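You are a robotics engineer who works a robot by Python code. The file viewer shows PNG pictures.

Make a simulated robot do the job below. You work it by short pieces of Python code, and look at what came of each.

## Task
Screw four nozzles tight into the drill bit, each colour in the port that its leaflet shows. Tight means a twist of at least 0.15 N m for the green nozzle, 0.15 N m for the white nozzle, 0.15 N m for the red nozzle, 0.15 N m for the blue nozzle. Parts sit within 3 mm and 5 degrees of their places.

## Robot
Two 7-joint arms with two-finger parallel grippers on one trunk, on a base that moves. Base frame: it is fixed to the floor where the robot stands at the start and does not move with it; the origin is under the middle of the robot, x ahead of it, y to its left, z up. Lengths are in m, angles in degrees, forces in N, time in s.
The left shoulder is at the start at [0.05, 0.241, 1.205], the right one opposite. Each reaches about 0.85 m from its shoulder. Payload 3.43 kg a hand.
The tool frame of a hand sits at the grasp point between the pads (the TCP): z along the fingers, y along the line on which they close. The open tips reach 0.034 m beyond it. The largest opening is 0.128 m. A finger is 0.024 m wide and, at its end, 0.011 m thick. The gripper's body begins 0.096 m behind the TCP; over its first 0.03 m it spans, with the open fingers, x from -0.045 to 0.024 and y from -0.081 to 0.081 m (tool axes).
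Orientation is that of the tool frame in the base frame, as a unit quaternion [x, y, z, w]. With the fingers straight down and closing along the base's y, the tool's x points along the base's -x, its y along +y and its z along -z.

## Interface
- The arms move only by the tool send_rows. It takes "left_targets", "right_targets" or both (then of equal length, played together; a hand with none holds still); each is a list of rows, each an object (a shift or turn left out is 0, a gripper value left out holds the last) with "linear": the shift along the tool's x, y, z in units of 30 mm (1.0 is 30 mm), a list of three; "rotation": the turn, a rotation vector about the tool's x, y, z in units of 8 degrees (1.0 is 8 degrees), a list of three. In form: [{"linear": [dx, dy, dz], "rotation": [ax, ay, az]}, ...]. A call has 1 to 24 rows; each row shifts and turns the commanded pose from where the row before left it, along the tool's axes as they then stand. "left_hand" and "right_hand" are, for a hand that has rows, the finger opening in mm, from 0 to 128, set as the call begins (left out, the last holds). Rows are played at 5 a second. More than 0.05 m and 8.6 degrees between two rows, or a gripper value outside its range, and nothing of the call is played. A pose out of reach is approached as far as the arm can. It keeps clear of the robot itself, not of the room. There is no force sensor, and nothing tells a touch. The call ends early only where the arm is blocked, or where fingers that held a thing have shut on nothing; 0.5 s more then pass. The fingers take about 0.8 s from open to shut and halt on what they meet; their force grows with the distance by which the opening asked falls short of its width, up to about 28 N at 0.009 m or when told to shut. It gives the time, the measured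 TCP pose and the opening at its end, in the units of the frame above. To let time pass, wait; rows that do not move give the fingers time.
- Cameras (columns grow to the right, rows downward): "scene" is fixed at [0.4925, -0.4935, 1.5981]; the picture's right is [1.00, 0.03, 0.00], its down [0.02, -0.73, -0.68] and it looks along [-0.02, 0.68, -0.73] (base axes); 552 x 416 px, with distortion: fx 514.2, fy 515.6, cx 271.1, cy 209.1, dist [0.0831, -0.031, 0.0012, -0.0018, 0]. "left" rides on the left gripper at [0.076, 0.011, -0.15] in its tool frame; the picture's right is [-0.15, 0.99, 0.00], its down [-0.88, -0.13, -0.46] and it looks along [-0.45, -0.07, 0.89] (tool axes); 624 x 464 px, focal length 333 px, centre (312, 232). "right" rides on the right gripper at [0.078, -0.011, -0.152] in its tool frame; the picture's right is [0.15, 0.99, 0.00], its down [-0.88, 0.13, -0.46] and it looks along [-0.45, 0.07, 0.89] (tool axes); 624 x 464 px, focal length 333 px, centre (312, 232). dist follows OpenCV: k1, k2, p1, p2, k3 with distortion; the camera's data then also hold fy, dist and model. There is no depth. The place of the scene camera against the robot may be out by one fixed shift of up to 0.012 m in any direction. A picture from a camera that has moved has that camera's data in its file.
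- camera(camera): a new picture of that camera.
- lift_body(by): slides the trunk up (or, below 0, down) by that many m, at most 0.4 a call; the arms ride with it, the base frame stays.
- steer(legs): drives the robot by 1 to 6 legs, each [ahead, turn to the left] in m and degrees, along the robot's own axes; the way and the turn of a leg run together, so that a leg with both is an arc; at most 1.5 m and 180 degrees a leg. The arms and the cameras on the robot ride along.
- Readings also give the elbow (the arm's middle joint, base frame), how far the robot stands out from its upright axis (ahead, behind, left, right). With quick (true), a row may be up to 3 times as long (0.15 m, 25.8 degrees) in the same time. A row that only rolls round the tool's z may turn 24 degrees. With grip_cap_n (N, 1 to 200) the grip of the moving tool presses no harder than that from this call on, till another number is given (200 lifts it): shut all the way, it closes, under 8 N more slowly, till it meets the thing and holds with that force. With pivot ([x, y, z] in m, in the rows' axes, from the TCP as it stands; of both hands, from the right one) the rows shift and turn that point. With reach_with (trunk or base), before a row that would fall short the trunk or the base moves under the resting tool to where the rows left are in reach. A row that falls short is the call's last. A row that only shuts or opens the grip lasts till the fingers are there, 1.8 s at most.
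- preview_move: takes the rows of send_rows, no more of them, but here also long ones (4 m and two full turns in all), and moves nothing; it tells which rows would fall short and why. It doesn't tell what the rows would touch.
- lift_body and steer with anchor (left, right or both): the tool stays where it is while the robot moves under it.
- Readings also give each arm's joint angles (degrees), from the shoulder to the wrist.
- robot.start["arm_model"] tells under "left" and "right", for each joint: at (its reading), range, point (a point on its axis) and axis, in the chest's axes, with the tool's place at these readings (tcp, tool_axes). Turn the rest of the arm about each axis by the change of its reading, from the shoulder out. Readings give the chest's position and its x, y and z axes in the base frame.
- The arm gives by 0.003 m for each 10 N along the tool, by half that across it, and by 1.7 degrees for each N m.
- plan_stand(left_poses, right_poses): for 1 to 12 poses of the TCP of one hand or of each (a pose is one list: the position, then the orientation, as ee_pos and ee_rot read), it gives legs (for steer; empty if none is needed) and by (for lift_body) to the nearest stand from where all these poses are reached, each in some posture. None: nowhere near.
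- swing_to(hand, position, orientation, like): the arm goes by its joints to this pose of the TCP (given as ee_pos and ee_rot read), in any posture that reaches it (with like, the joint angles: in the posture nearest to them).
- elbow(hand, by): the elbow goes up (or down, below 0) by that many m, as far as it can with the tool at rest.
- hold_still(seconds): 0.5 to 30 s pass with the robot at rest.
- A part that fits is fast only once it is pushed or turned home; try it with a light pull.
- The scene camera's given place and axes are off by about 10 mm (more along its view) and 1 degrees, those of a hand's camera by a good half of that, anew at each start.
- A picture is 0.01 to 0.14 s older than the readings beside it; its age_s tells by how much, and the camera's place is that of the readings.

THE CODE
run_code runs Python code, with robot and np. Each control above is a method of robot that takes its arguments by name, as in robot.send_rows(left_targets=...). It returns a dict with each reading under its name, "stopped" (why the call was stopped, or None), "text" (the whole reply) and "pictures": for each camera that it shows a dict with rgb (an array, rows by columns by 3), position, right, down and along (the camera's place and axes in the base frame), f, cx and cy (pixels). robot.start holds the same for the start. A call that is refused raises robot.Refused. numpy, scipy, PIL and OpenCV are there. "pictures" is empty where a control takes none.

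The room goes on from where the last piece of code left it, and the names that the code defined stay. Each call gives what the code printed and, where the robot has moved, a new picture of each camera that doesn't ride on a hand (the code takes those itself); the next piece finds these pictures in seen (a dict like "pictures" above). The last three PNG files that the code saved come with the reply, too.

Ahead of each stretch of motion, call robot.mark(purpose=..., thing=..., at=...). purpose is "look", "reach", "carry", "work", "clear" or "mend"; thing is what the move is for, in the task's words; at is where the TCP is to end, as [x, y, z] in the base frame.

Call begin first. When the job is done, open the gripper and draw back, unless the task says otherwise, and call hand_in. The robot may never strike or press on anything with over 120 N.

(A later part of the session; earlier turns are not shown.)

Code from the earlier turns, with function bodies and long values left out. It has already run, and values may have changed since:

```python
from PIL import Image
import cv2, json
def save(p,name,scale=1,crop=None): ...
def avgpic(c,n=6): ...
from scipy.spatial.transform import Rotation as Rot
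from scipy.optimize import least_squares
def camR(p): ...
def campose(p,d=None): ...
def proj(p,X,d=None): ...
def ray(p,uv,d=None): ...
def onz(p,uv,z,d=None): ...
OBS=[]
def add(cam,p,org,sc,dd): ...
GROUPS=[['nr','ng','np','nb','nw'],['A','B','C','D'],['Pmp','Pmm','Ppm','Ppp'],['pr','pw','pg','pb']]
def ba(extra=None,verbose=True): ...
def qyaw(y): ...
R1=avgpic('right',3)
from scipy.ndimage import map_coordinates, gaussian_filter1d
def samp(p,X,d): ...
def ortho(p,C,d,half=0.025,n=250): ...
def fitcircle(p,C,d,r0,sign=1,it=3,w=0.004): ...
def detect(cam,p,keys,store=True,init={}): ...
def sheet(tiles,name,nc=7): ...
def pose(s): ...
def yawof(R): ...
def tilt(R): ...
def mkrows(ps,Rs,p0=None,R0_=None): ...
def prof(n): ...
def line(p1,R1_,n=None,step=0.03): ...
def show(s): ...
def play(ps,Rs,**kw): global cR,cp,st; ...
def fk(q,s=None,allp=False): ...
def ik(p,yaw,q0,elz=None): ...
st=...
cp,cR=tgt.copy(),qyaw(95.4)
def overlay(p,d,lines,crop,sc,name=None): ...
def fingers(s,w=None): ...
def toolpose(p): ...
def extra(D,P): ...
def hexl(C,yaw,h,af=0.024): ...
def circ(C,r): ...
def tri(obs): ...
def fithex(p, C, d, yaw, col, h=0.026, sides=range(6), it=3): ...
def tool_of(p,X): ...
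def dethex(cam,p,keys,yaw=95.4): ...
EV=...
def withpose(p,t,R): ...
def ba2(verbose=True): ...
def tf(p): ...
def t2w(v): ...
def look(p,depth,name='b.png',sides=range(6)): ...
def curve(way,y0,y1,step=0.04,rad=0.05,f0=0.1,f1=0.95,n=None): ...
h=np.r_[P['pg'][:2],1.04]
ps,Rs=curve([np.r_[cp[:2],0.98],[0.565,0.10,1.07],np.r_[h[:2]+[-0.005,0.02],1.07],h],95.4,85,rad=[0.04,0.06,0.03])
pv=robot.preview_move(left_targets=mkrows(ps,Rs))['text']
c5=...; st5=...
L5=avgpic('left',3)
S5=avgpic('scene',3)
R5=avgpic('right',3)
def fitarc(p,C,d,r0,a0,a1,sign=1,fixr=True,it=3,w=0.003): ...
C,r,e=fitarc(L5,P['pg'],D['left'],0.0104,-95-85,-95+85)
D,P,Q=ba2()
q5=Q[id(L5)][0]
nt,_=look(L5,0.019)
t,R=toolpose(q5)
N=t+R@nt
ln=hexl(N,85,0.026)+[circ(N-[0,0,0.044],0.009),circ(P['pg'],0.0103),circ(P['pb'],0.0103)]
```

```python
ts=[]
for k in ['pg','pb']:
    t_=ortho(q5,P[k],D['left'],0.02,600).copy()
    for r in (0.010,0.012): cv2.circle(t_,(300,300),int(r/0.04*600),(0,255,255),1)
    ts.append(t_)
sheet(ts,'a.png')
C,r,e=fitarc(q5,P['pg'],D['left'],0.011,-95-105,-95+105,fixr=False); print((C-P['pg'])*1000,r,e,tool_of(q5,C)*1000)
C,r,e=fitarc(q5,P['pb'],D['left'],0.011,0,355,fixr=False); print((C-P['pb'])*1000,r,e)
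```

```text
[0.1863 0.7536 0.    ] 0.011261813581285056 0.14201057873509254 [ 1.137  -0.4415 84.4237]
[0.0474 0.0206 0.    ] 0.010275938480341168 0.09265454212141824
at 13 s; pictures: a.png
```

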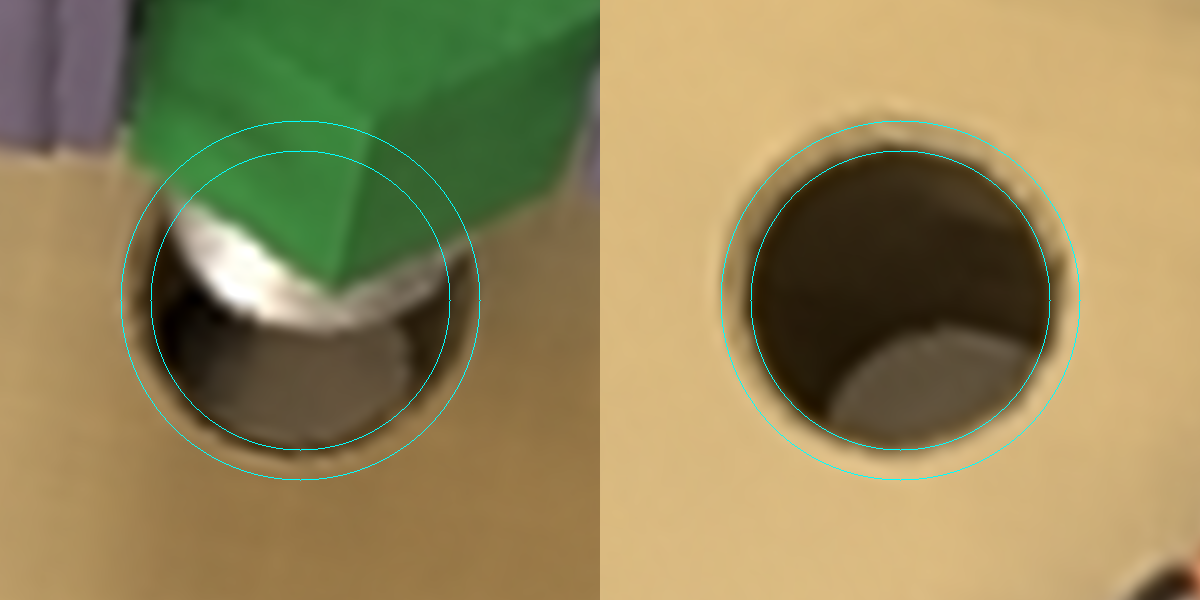

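```python
p1=cp+cR.apply([0.0007,-0.0003,0.030])
robot.mark(purpose='carry',thing='green nozzle',at=[float(v) for v in p1])
pa=cp+cR.apply([0.0007,-0.0003,0.0])
ps=[pa-[0,0,d] for d in (0.006,0.014,0.020,0.024,0.027,0.030)]
play(ps,[cR]*len(ps))
```

```text
t 13.9 pos [ 0.6244 -0.135   1.0118] err mm [0.2 0.9 1.8] yaw 85.1 (err 0.06) tilt [-0.08 -0.08] grip 0.0235 q [92.0, 29.5, -85.4, 81.8, 91.1, -95.8, 165.6] stop None
at 14 s; pictures: scene
```

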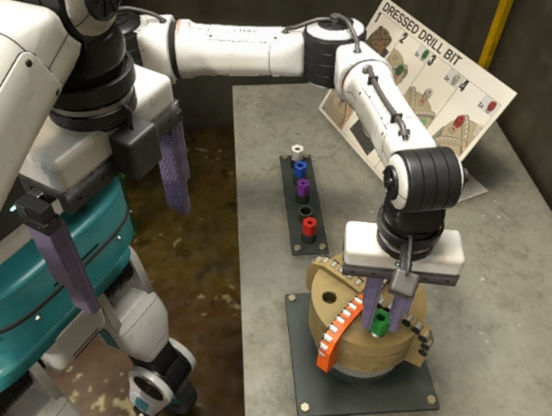

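```python
def vpose(p,keys,verbose=True):
    # tool pose from known features + the reading as a weak prior
    t0,R0_=toolpose(p); ob=[]
    for k in keys:
        r0=0.0103 if k[0]=='p' else 0.006
        C,r,e=fitcircle(p,P[k],D['left'],r0,1 if k[0]=='p' else -1)
        if e<0.0006 and abs(r-r0)<0.0007: ob.append((k,proj(p,C,D['left'])[0]))
    def mk(x): return t0+x[:3]*1e-3,Rot.from_rotvec(np.radians(x[3:])).as_matrix()@R0_
    def res(x):
        q=withpose(p,*mk(x)); return np.concatenate([(proj(q,P[k],D['left'])[0]-uv)/0.2 for k,uv in ob]+[x[:3]/0.8,x[3:]/0.12])
    s=least_squares(res,np.zeros(6)); t,R=mk(s.x)
    if verbose: print('vis',[k for k,_ in ob],t,'vs cmd',((t-cp)*1000).round(2),'yaw %.2f'%yawof(Rot.from_matrix(R)),tilt(Rot.from_matrix(R)).round(2),'cost %.1f'%s.cost,'read',((t0-cp)*1000).round(1))
    return withpose(p,t,R)
def snap(keys=None):
    global Lc,Sc,Rc
    Lc=avgpic('left',3); Sc=avgpic('scene',3); Rc=avgpic('right',2)
    q=vpose(Lc,keys or GROUPS[2]+GROUPS[3])
    a=np.array(Image.fromarray(Lc['rgb']).crop((160,40,480,340)).resize((800,750),Image.LANCZOS)); b=np.array(Image.fromarray(Sc['rgb']).crop((305,215,445,365)).resize((700,750),Image.LANCZOS))
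    save(np.hstack([a,b]),'a.png'); return q
q=snap(['pb','Pmm','Ppm']); look(Lc,0.019)
```

```text
vis ['pb', 'Pmm', 'Ppm'] [ 0.6245 -0.135   1.0104] vs cmd [0.35 0.85 0.38] yaw 85.12 [-0.17 -0.08] cost 0.2 read [0.4 0.6 0.1]
nozzle in tool [ 0.99 -0.14 19.  ] yaw 0.3 af 24.10 e 0.11
at 14 s; pictures: a.png, b.png
```

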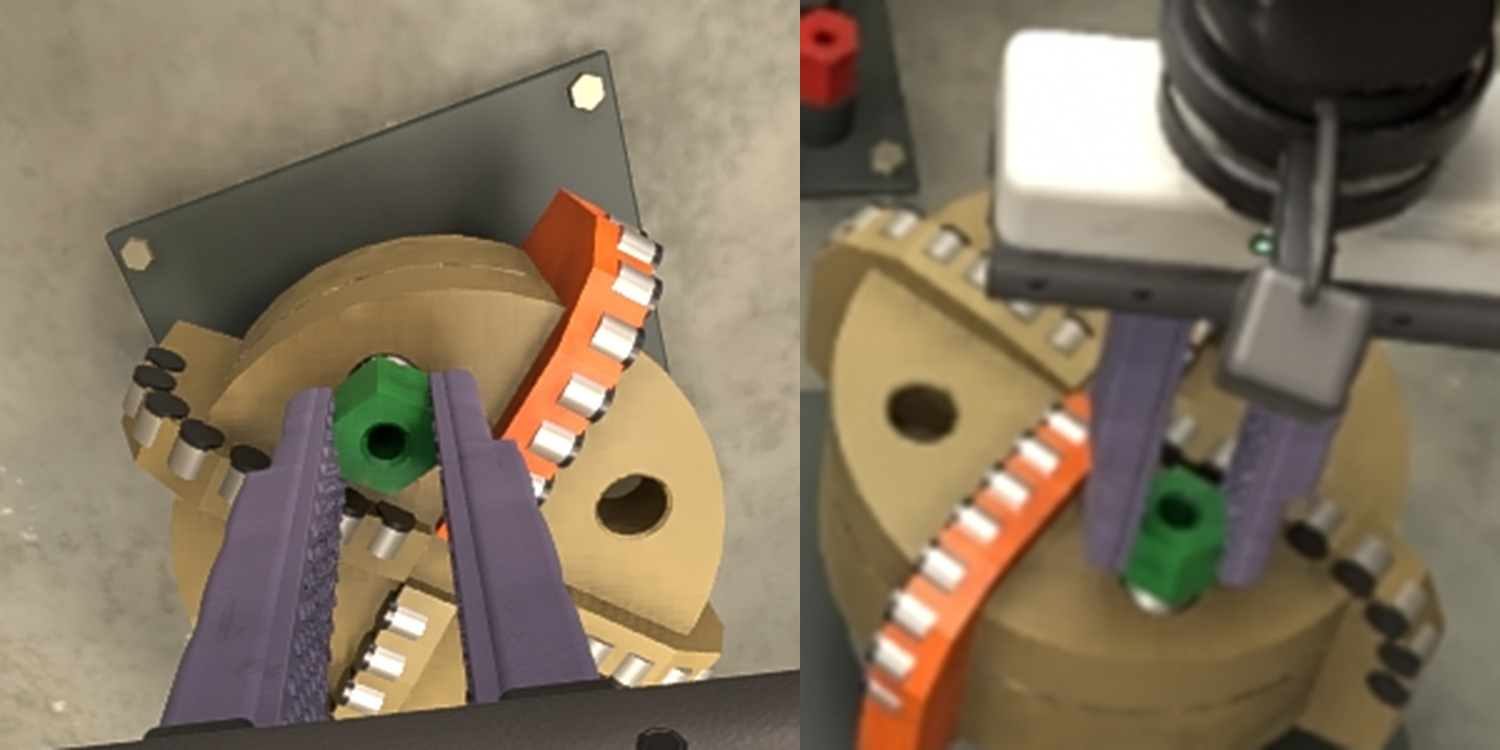

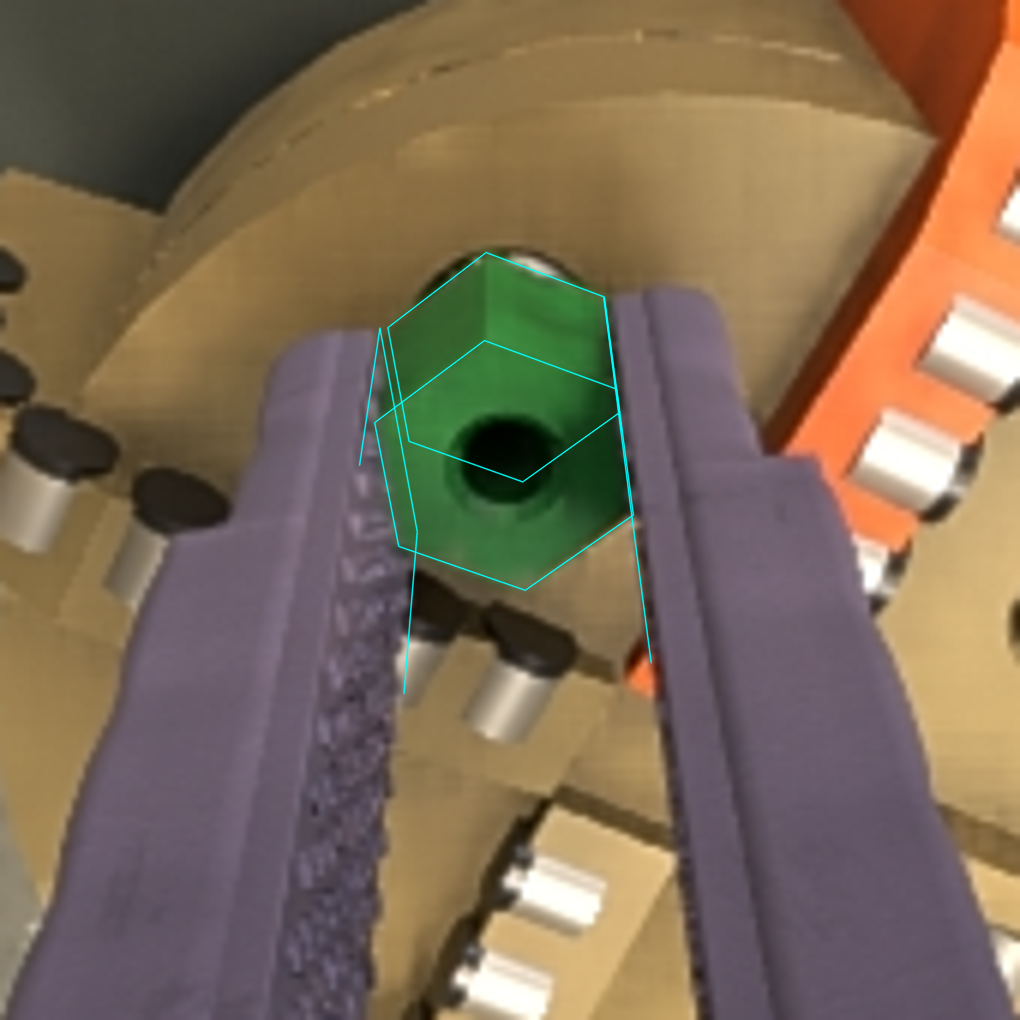

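```python
p1=cp-[0,0,0.007]
robot.mark(purpose='carry',thing='green nozzle',at=[float(v) for v in p1])
ps=[cp-[0,0,d] for d in (0.003,0.0055,0.007)]
play(ps,[cR]*len(ps))
import time; time.sleep(0.6)
q=snap(['pb','Pmm','Ppm']); look(Lc,0.019)
```

```text
t 14.7 pos [ 0.6243 -0.135   1.0117] err mm [0.1 0.9 8.7] yaw 85.2 (err 0.22) tilt [-0.08 -0.08] grip 0.0236 q [91.8, 29.4, -85.3, 81.6, 90.9, -95.8, 165.5] stop None
vis ['pb', 'Pmm', 'Ppm'] [ 0.6245 -0.135   1.0104] vs cmd [0.29 0.88 7.36] yaw 85.17 [-0.1  -0.12] cost 0.4 read [0.4 0.5 7. ]
nozzle in tool [ 1.   -0.09 19.  ] yaw 0.7 af 24.07 e 0.13
at 15 s; pictures: scene, a.png, b.png
```

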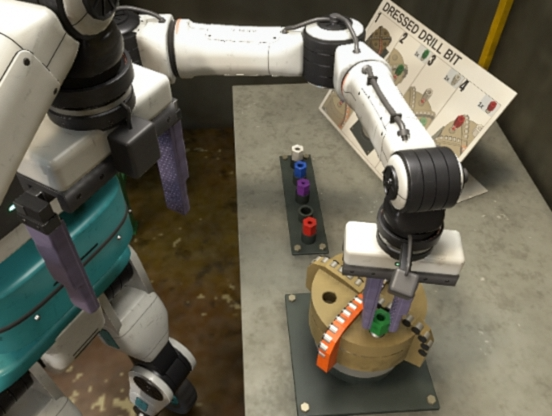

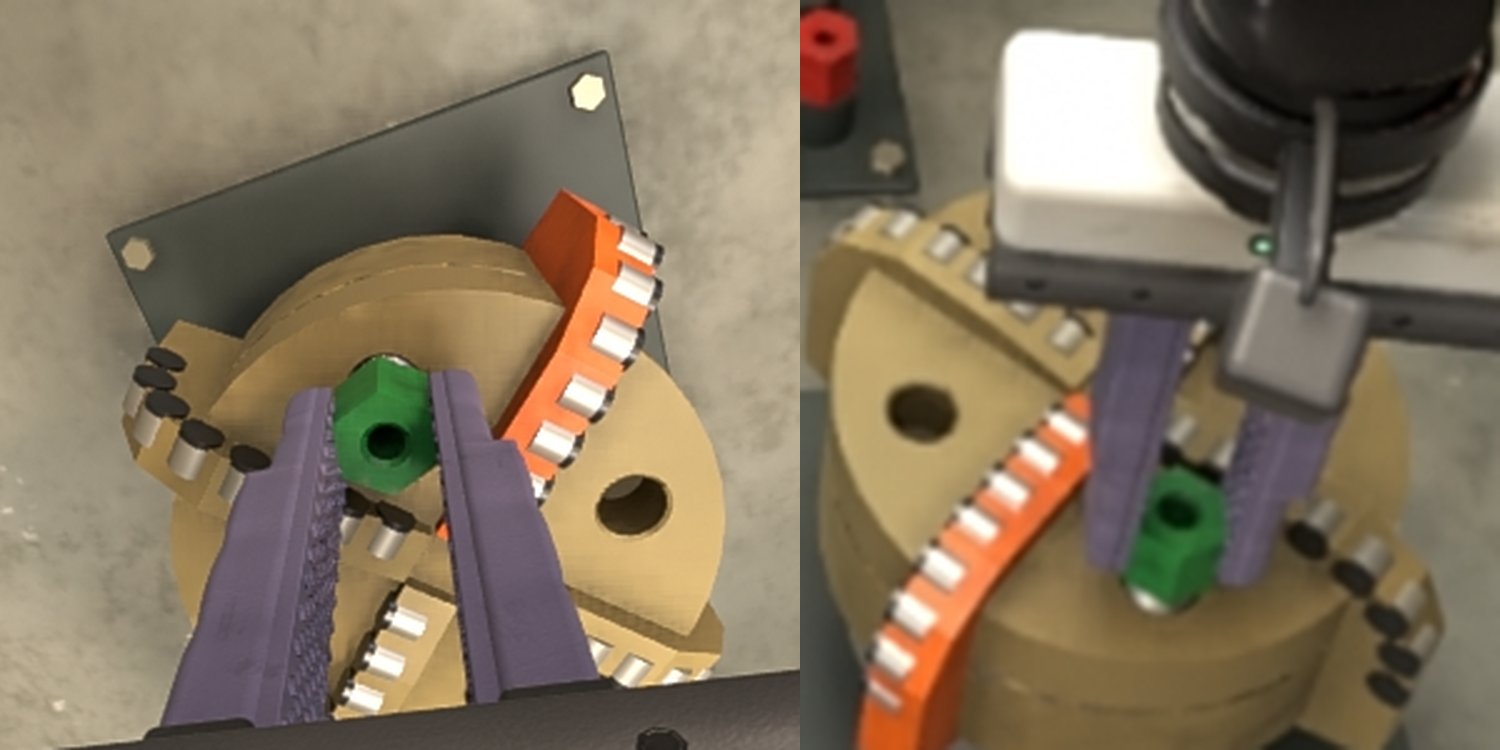

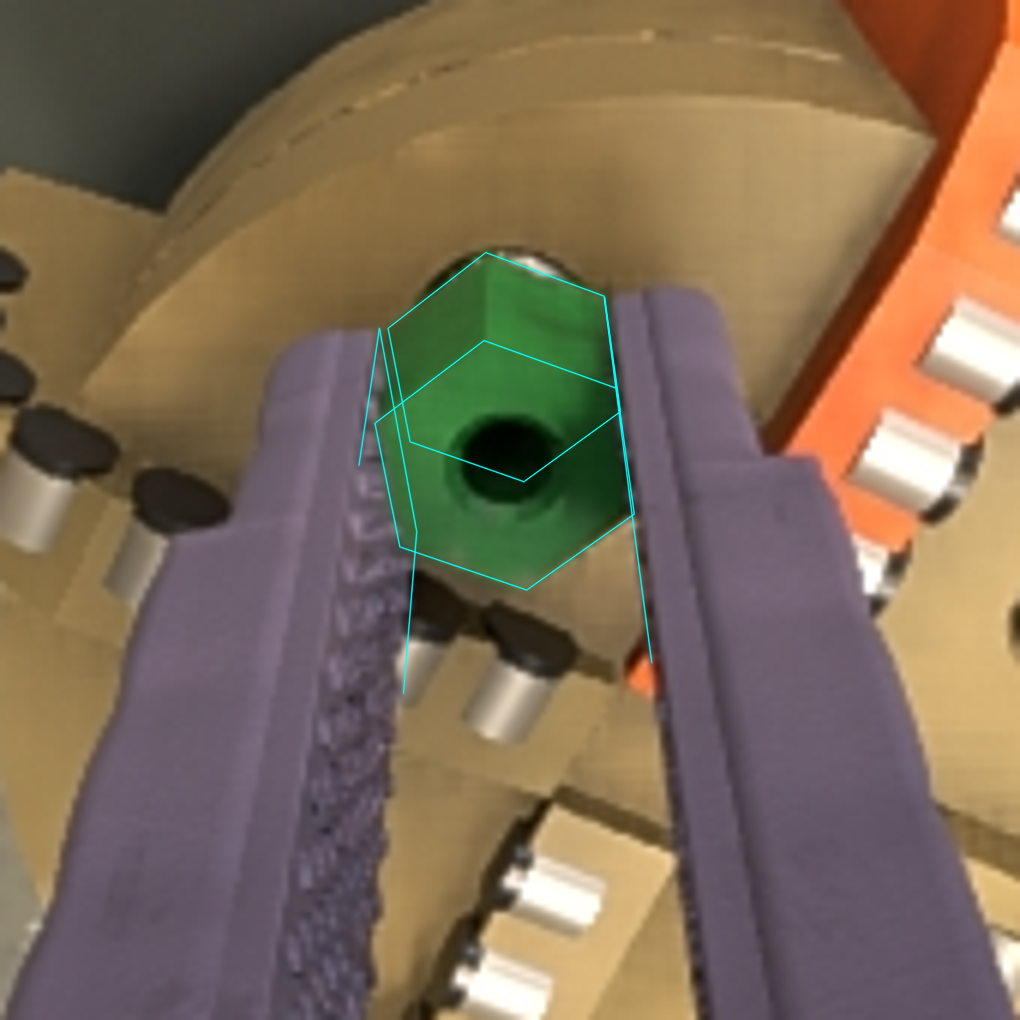

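```python
cy=85.0
def turn(axis,off,dyaw,z1,n,zs=None,**kw):
    # clockwise by dyaw about the vertical axis at 'axis'; off = nozzle centre in the tool's x,y
    global cy
    ys=cy-dyaw*np.arange(1,n+1)/n
    if zs is None: zs=cp[2]+(z1-cp[2])*np.arange(1,n+1)/n
    Rs=[qyaw(y) for y in ys]; ps=[np.r_[axis[:2],z]-R.apply([off[0],off[1],0]) for z,R in zip(zs,Rs)]
    s=play(ps,Rs,**kw); cy=ys[-1]; return s
off=(0.001,-0.0001)
axis=cp+cR.apply([off[0],off[1],0])+[0.0002,0.0004,0]; print(axis,P['pg'])
robot.mark(purpose='work',thing='green nozzle',at=[float(axis[0]),float(axis[1]),1.007])
turn(axis,off,120,None,8,zs=np.linspace(1.0068,1.006,8))
time.sleep(0.6); q=snap(); look(Lc,0.019)
```

```text
[ 0.6244 -0.1365  1.003 ] [ 0.6245 -0.1366  0.9559]
Traceback (most recent call last):
  File "code25", line 13, in <module>
    turn(axis,off,120,None,8,zs=np.linspace(1.0068,1.006,8))
    ~~~~^^^^^^^^^^^^^^^^^^^^^^^^^^^^^^^^^^^^^^^^^^^^^^^^^^^^
  File "code25", line 9, in turn
    s=play(ps,Rs,**kw); cy=ys[-1]; return s
  File "code8", line 26, in play
    st=robot.send_rows(left_targets=mkrows(ps,Rs),**kw)
Refused: row 1 steps farther than a row can; nothing moved
at 15 s; pictures: scene
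```

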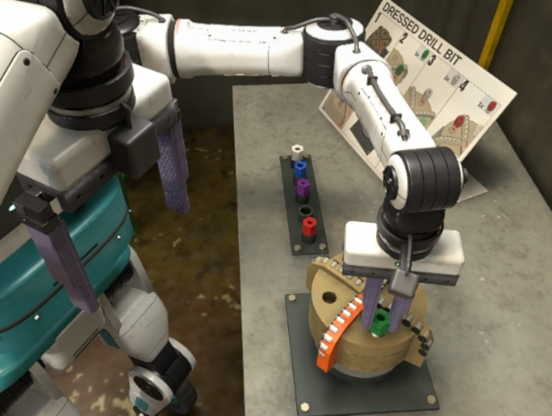

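```python
turn(axis,off,120,None,15,zs=np.linspace(1.0068,1.006,15))
time.sleep(0.6); q=snap(); look(Lc,0.019)
```

```text
t 18.1 pos [ 0.6256 -0.1364  1.0101] err mm [0.3 0.6 4.1] yaw -34.7 (err 0.34) tilt [0. 0.] grip 0.0236 q [91.4, 29.1, -85.0, 81.3, 90.4, -95.8, 45.4] stop None
vis ['Pmm', 'pr', 'pw'] [ 0.6256 -0.136   1.0106] vs cmd [0.34 0.96 4.57] yaw -34.78 [-0.01 -0.14] cost 4.9 read [1.6 1.  3.4]
nozzle in tool [ 1.03 -0.14 19.  ] yaw 0.2 af 24.00 e 0.07
at 18 s; pictures: scene, a.png, b.png
```

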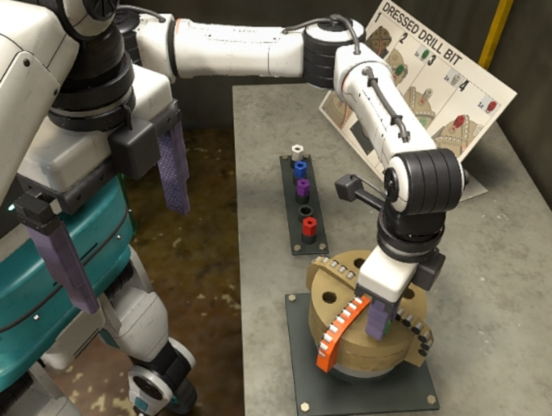

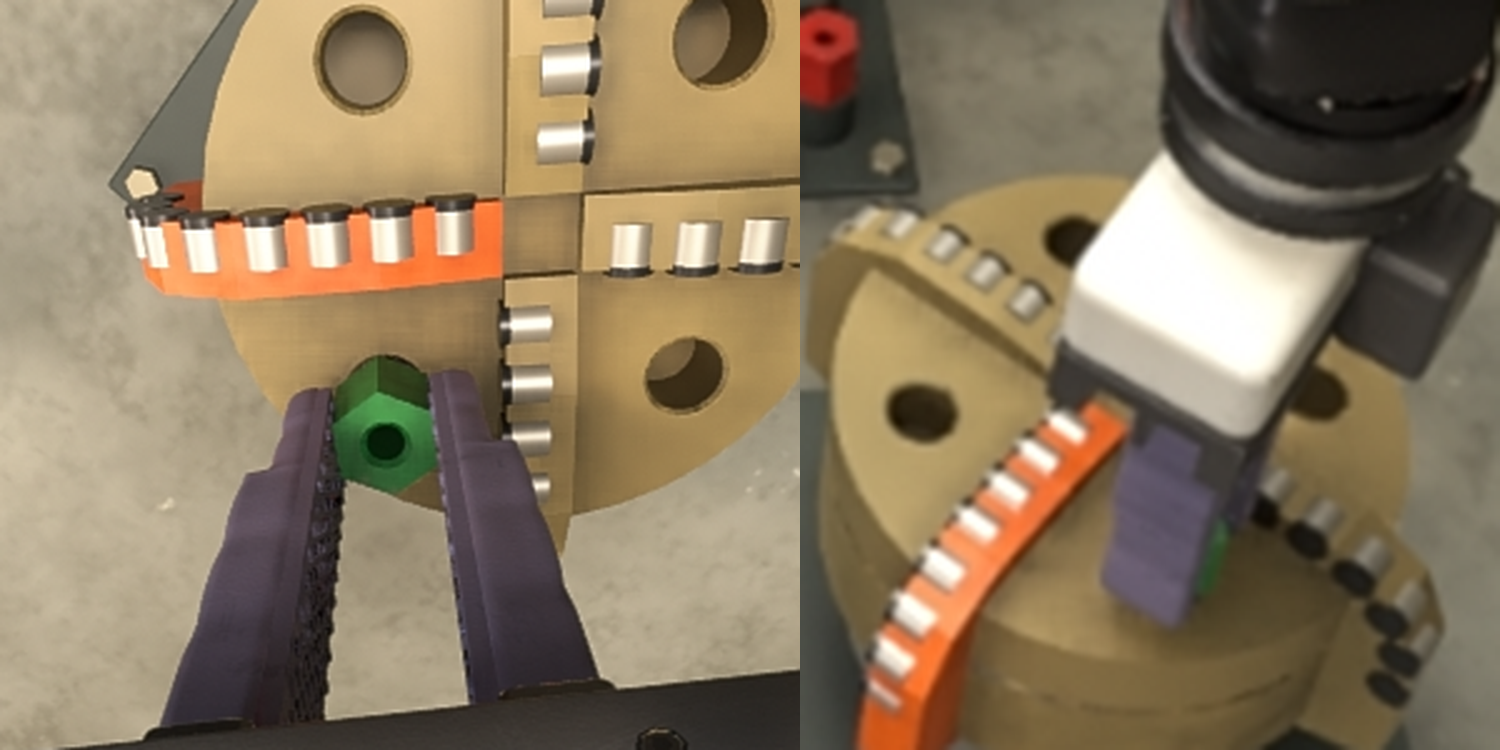

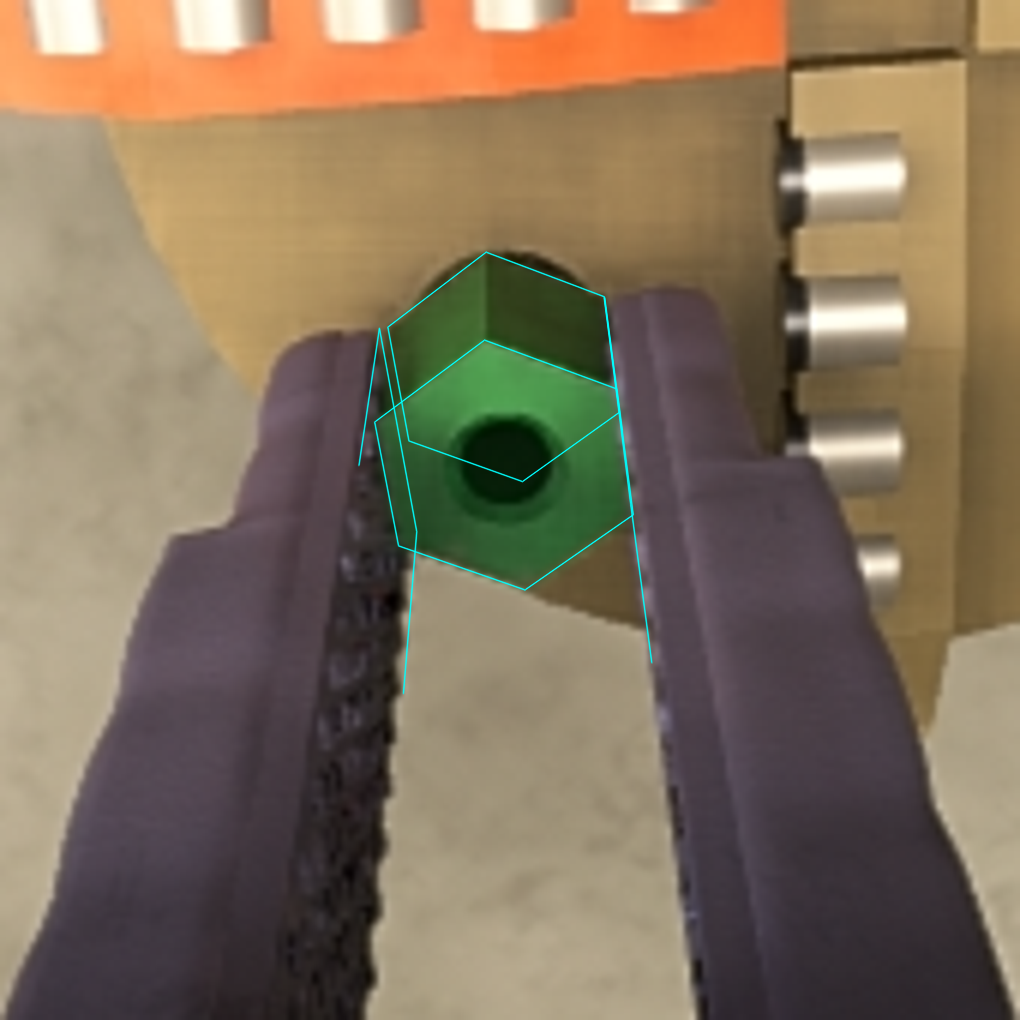

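```python
axis[:2]+=[0.0002,0.0004]
def lag(s): return (yawof(pose(s)[1])-cy+180)%360-180
for i in range(2):
    s=turn(axis,off,105,cp[2]-0.0007,13)
    if s['stopped'] or lag(s)>1.0 or s['left_grip_width']>0.0242: break
time.sleep(0.6); q=snap(); look(Lc,0.019)
```

```text
t 21.0 pos [ 0.6226 -0.1368  1.0095] err mm [-1.3  0.   4.2] yaw -139.8 (err 0.24) tilt [0.07 0.15] grip 0.0236 q [91.2, 29.1, -84.5, 81.6, 90.3, -96.2, -59.3] stop None
t 23.9 pos [ 0.6231 -0.1359  1.0094] err mm [-1.  -0.7  4.8] yaw 114.9 (err -0.09) tilt [ 0. -0.] grip 0.0236 q [91.4, 29.4, -85.2, 81.9, 90.5, -95.7, -164.6] stop None
vis ['Pmm', 'Ppm', 'pw'] [ 0.6244 -0.1354  1.0089] vs cmd [ 0.33 -0.14  4.33] yaw 114.83 [-0.09 -0.  ] cost 2.0 read [0.3 0.3 5.3]
nozzle in tool [ 0.97 -0.07 19.  ] yaw 0.1 af 23.96 e 0.09
at 24 s; pictures: scene, a.png, b.png
```

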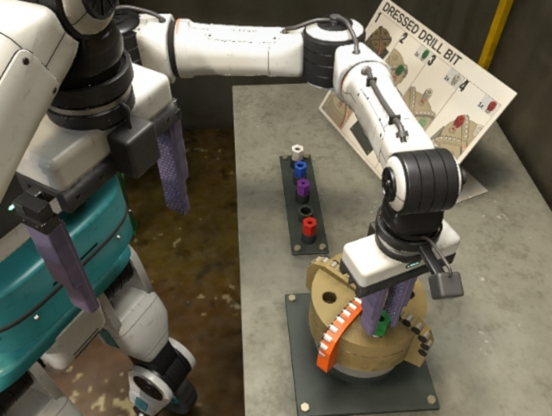

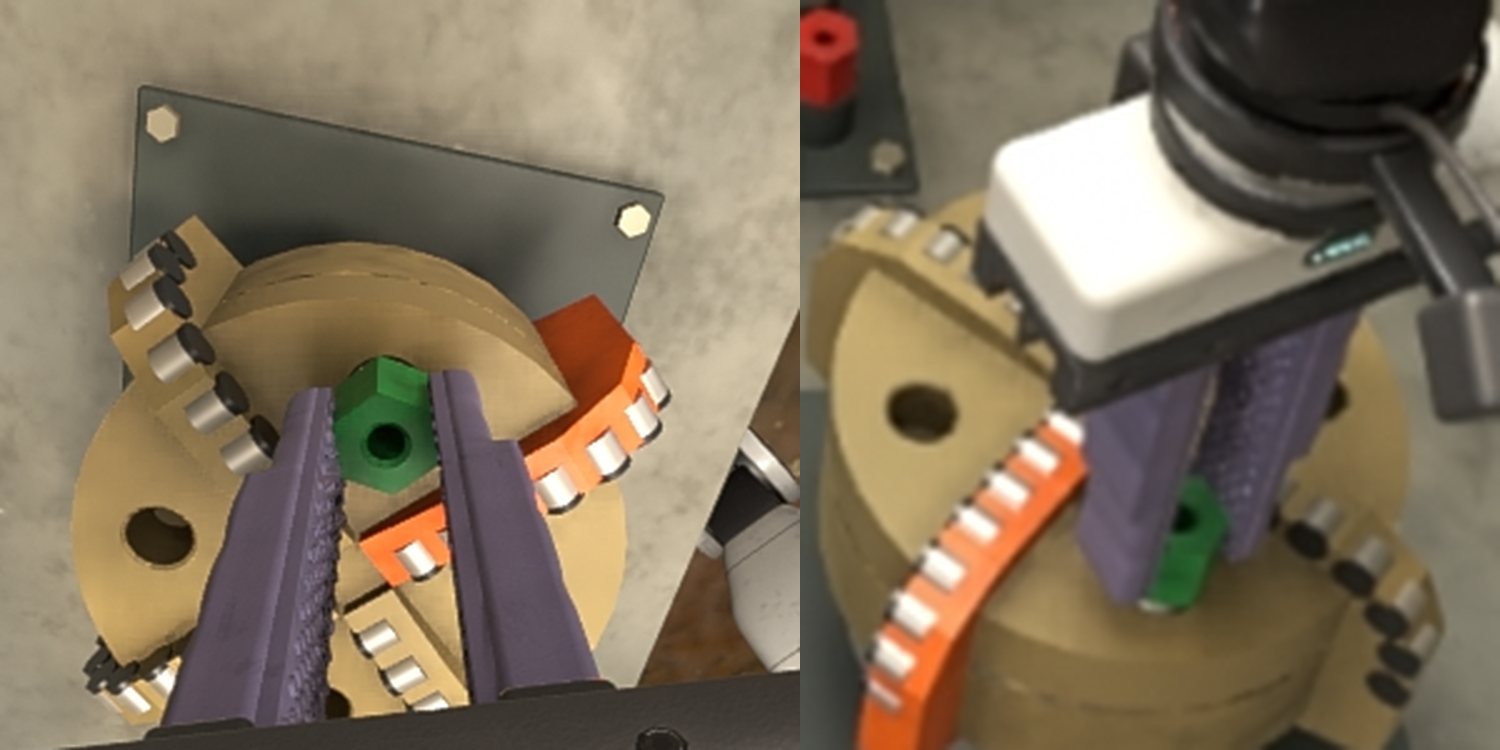

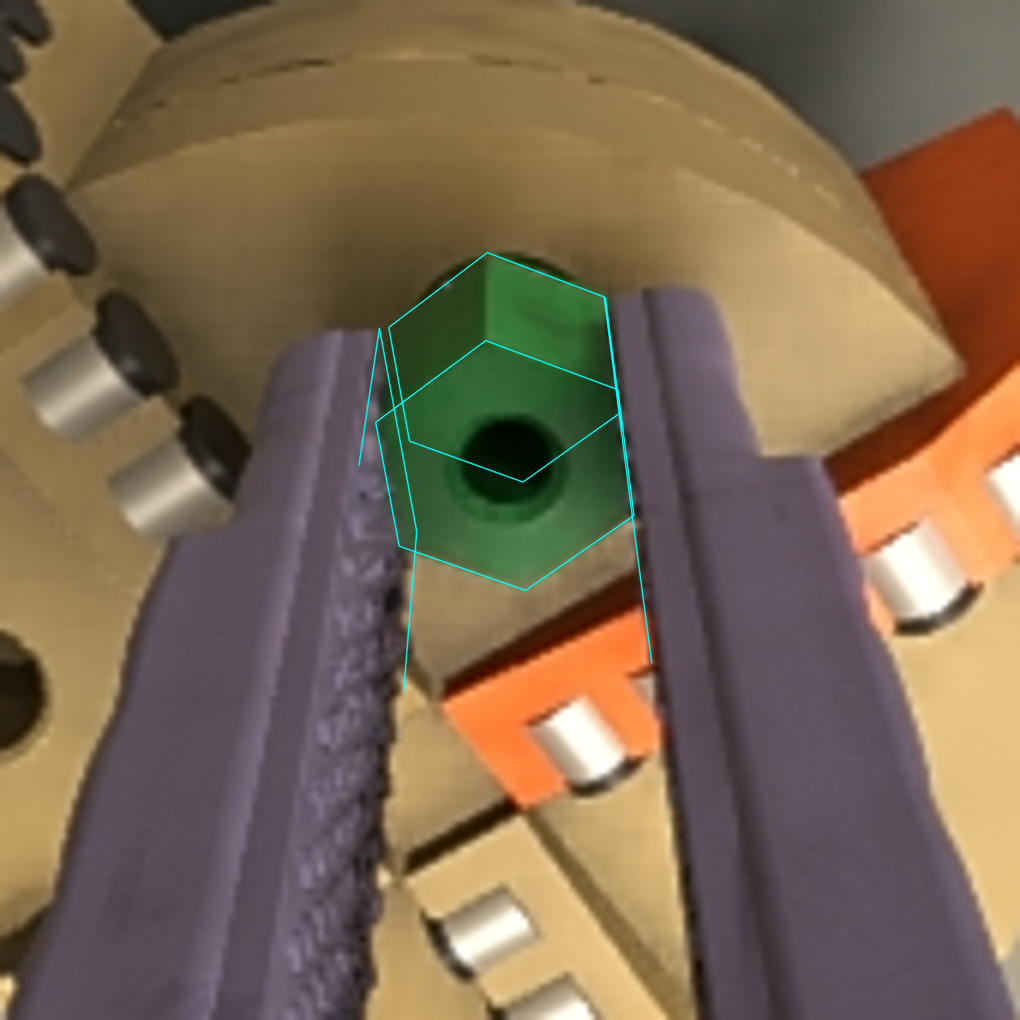

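```python
p1=np.r_[cp[:2],1.012]
robot.mark(purpose='work',thing='green nozzle',at=[float(v) for v in p1])
play([np.r_[cp[:2],1.009],p1],[cR]*2)
time.sleep(0.6); q=snap(); look(Lc,0.019)
```

```text
t 24.5 pos [ 0.6232 -0.1359  1.0094] err mm [-0.9 -0.7 -2.6] yaw 114.8 (err -0.19) tilt [0.06 0.1 ] grip 0.0236 q [91.5, 29.5, -85.1, 82.1, 90.6, -95.8, -164.6] stop None
vis ['Pmm', 'Ppm', 'pw'] [ 0.6245 -0.1354  1.009 ] vs cmd [ 0.4  -0.16 -3.01] yaw 114.71 [-0.16  0.02] cost 2.3 read [ 0.3  0.4 -2.1]
nozzle in tool [ 0.95 -0.   19.  ] yaw 0.6 af 24.03 e 0.10
at 24 s; pictures: scene, a.png, b.png
```

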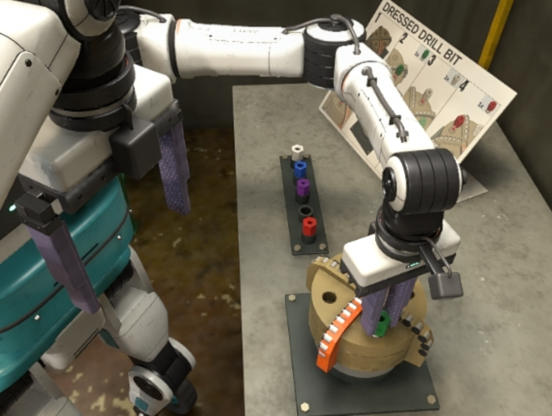

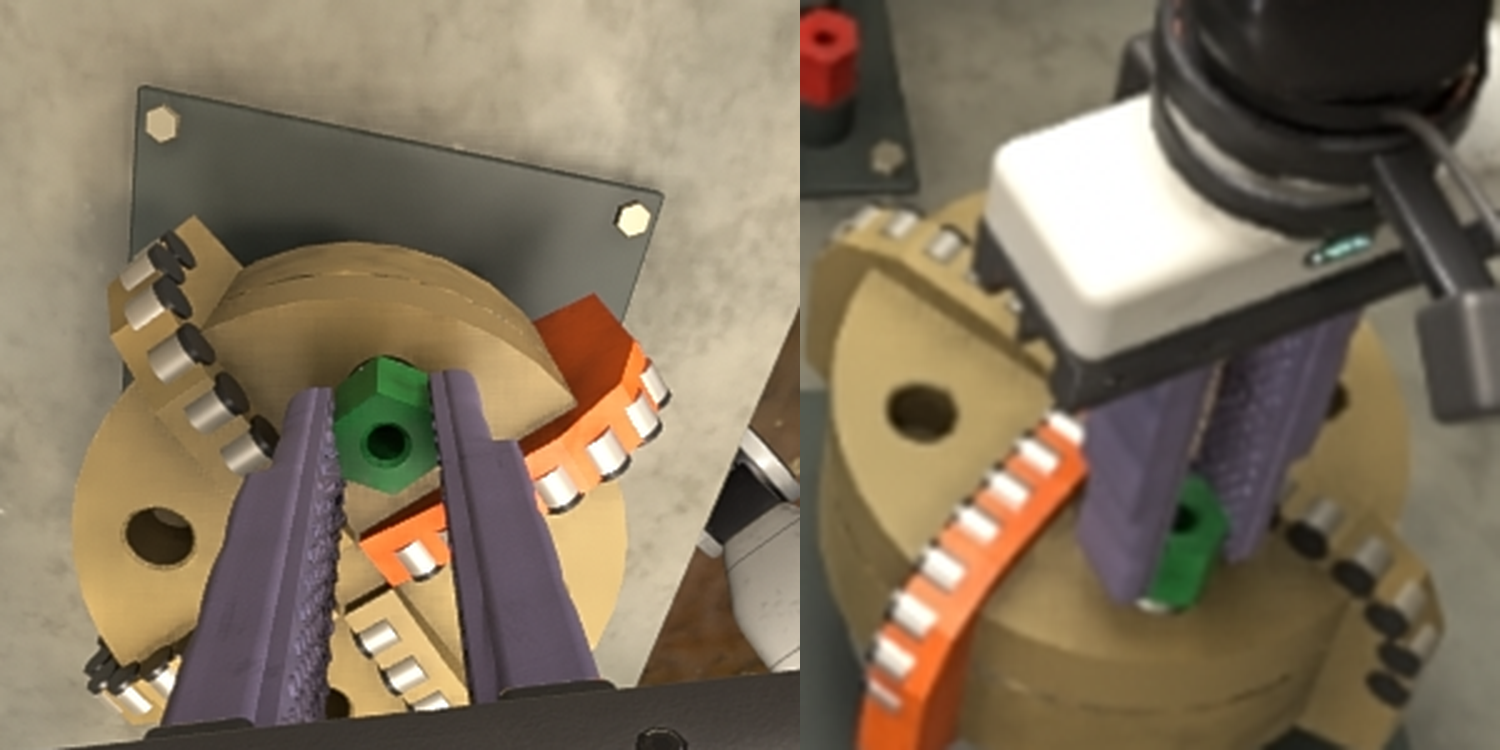

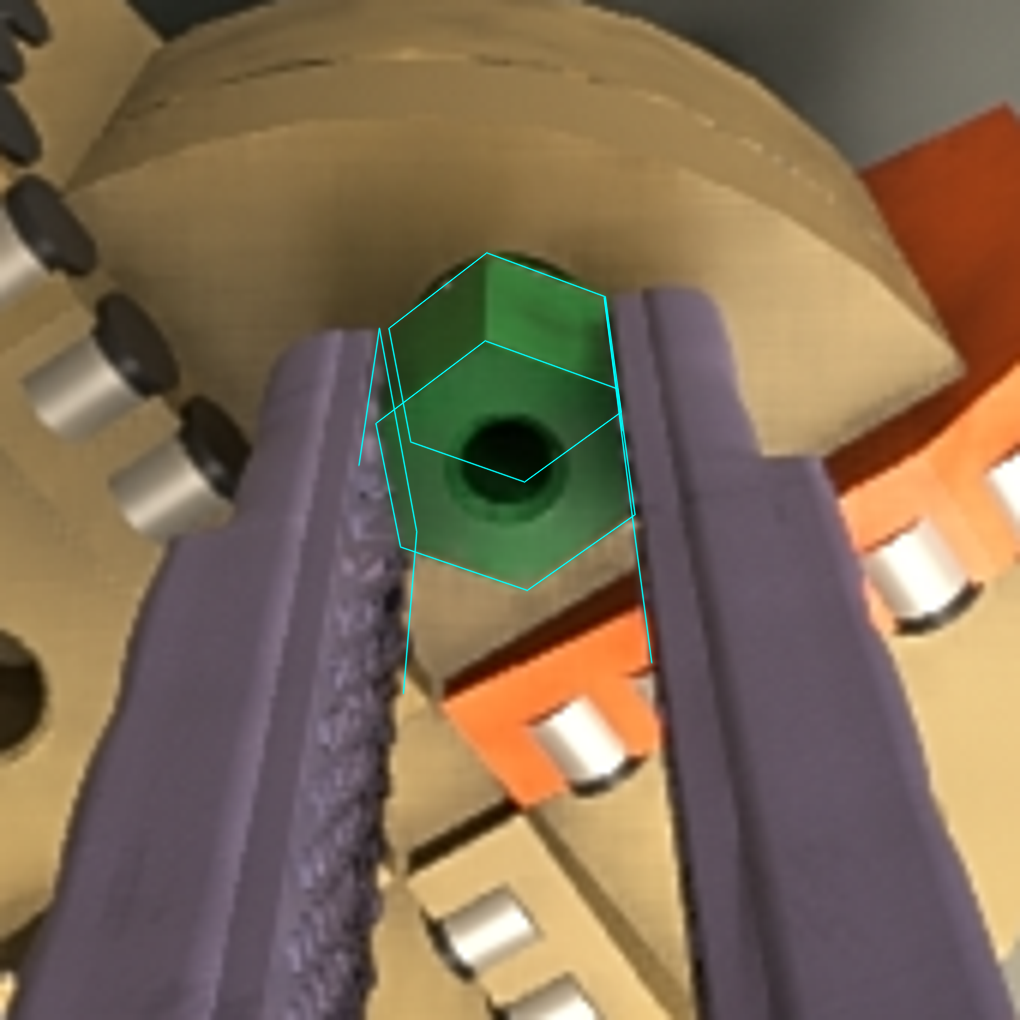

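```python
def rollrows(dyaw,step=23.5):
    n=int(np.ceil(abs(dyaw)/step)); return cy-dyaw*np.arange(1,n+1)/n
def roll(dyaw,step=23.5,**kw):
    global cy
    ys=rollrows(dyaw,step); s=play([cp]*len(ys),[qyaw(y) for y in ys],**kw); cy=ys[-1]; return s
axis=np.array([0.6246,-0.1362,0])
p1=np.r_[axis[:2],1.0085]
robot.mark(purpose='work',thing='green nozzle',at=[float(v) for v in p1])
play([cp],[cR],left_hand=38)
ys=np.r_[cy+8,cy+8+292*np.arange(1,14)/13]
play([p1]*len(ys),[qyaw(y) for y in ys]); cy=ys[-1]
time.sleep(0.4); q=snap(); look(Lc,0.0185)
```

```text
t 25.3 pos [ 0.6239 -0.1354  1.0104] err mm [-0.2 -0.2 -1.6] yaw 114.8 (err -0.19) tilt [ 0. -0.] grip 0.0385 q [91.6, 29.3, -85.0, 81.8, 90.6, -95.9, -164.7] stop None
t 28.6 pos [ 0.6247 -0.1349  1.005 ] err mm [ 0.1  1.3 -3.5] yaw 55.2 (err 0.18) tilt [-0.05 -0.15] grip 0.0385 q [91.6, 29.5, -85.6, 81.9, 90.6, -95.1, 135.5] stop None
vis ['Pmm', 'Ppm', 'pw', 'pb'] [ 0.6249 -0.1362  1.0066] vs cmd [ 0.29  0.01 -1.89] yaw 54.96 [-0.01 -0.12] cost 3.1 read [ 1.5  0.4 -2.4]
nozzle in tool [-0.67  0.08 18.5 ] yaw 0.2 af 24.47 e 0.07
at 29 s; pictures: scene, a.png, b.png
```

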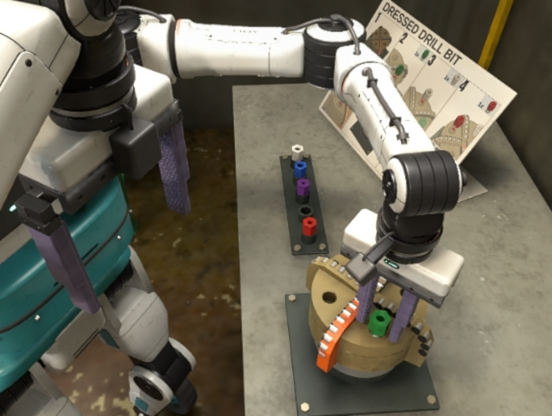

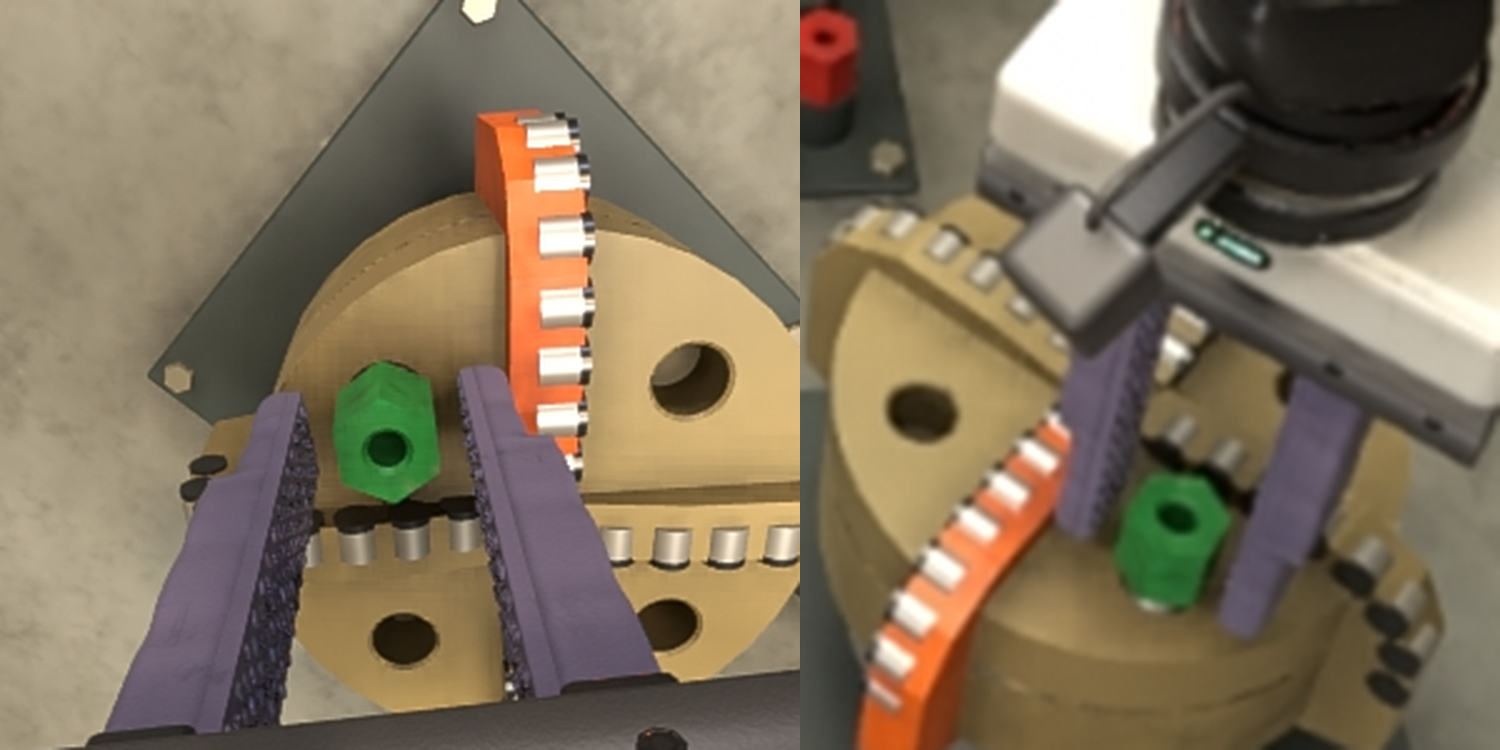

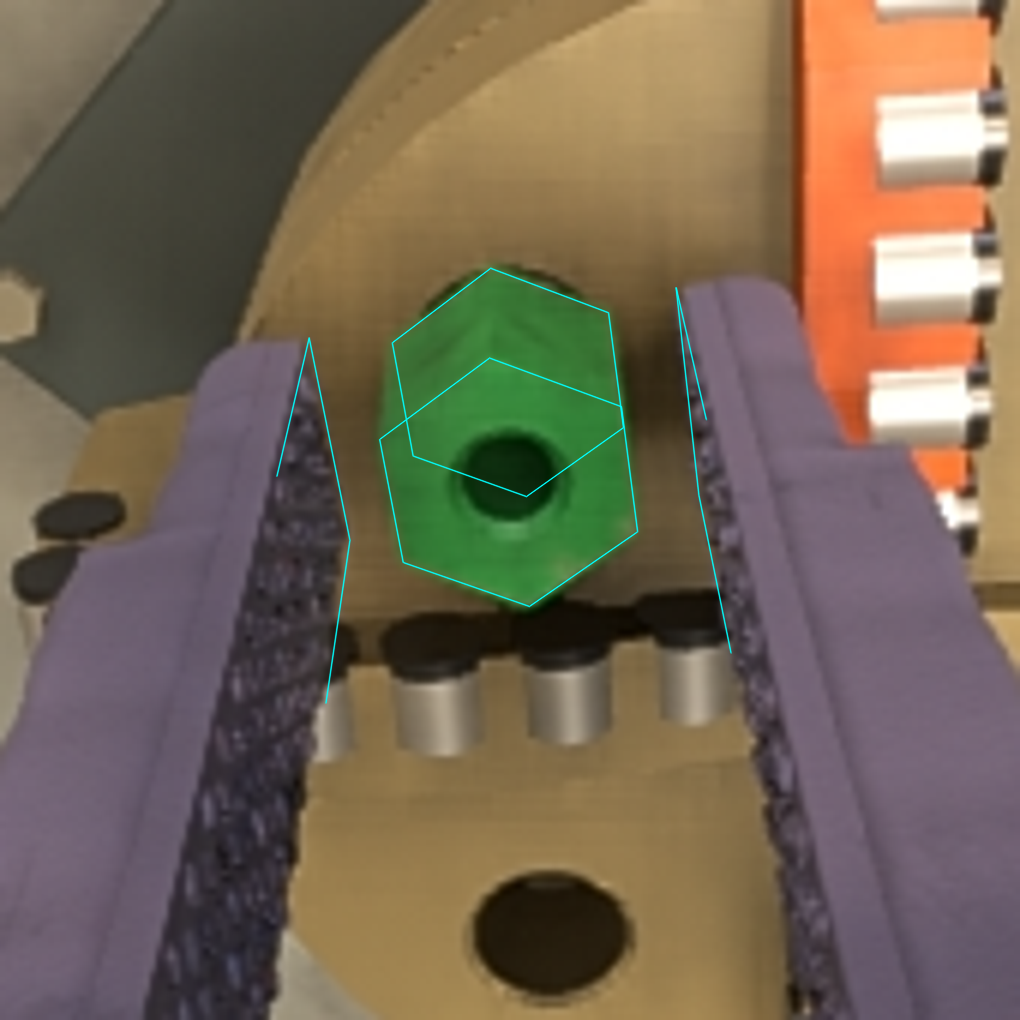

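```python
def stroke(dyaw,dz=0,step=20,dxy=(0,0),**kw):
    global cy
    sg=np.sign(dyaw); n=int(np.ceil((abs(dyaw)-8)/step))
    ys=np.r_[cy-8*sg,cy-8*sg-(dyaw-8*sg)*np.arange(1,n+1)/n]; p1=cp+[dxy[0],dxy[1],dz]
    s=play([p1]*len(ys),[qyaw(y) for y in ys],**kw); cy=ys[-1]; return s
def tight(s): return bool(s['stopped'] or lag(s)>0.9 or s['left_grip_width']>0.0242)
robot.mark(purpose='work',thing='green nozzle',at=[0.6246,-0.1362,1.005])
play([cp],[cR],left_hand=0)
for i in range(3):
    s=stroke(100,-0.0008 )
    if tight(s): break
time.sleep(0.4); q=snap(); look(Lc,0.0166)
```

```text
t 29.3 pos [ 0.6245 -0.1347  1.0051] err mm [-0.1  1.5 -3.4] yaw 55.2 (err 0.18) tilt [0. 0.] grip 0.0231 q [91.6, 29.4, -85.7, 81.8, 90.7, -95.3, 135.5] stop None
t 30.9 pos [ 0.625  -0.1364  1.0072] err mm [ 0.4 -0.2 -0.5] yaw -45.3 (err -0.28) tilt [-0.04 -0.11] grip 0.0231 q [92.1, 29.2, -86.3, 81.6, 91.1, -94.9, 35.2] stop None
t 32.5 pos [ 0.6241 -0.1374  1.0048] err mm [-0.5 -1.2 -2.1] yaw -145.3 (err -0.34) tilt [0. 0.] grip 0.0231 q [91.9, 29.3, -86.3, 81.7, 91.1, -94.9, -64.8] stop None
t 34.2 pos [ 0.6235 -0.1353  1.0061] err mm [-1.1  0.9 -0. ] yaw 114.5 (err -0.50) tilt [-0.03  0.16] grip 0.0231 q [91.3, 29.4, -85.5, 81.8, 90.4, -95.3, -165.0] stop None
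vis ['Pmm', 'Ppm', 'pw'] [ 0.6247 -0.136   1.0048] vs cmd [ 0.12  0.16 -1.28] yaw 114.45 [-0.14  0.09] cost 3.3 read [-0.9 -0.9 -1.9]
nozzle in tool [ 0.47 -0.06 16.6 ] yaw 0.5 af 24.05 e 0.09
at 34 s; pictures: scene, a.png, b.png
```

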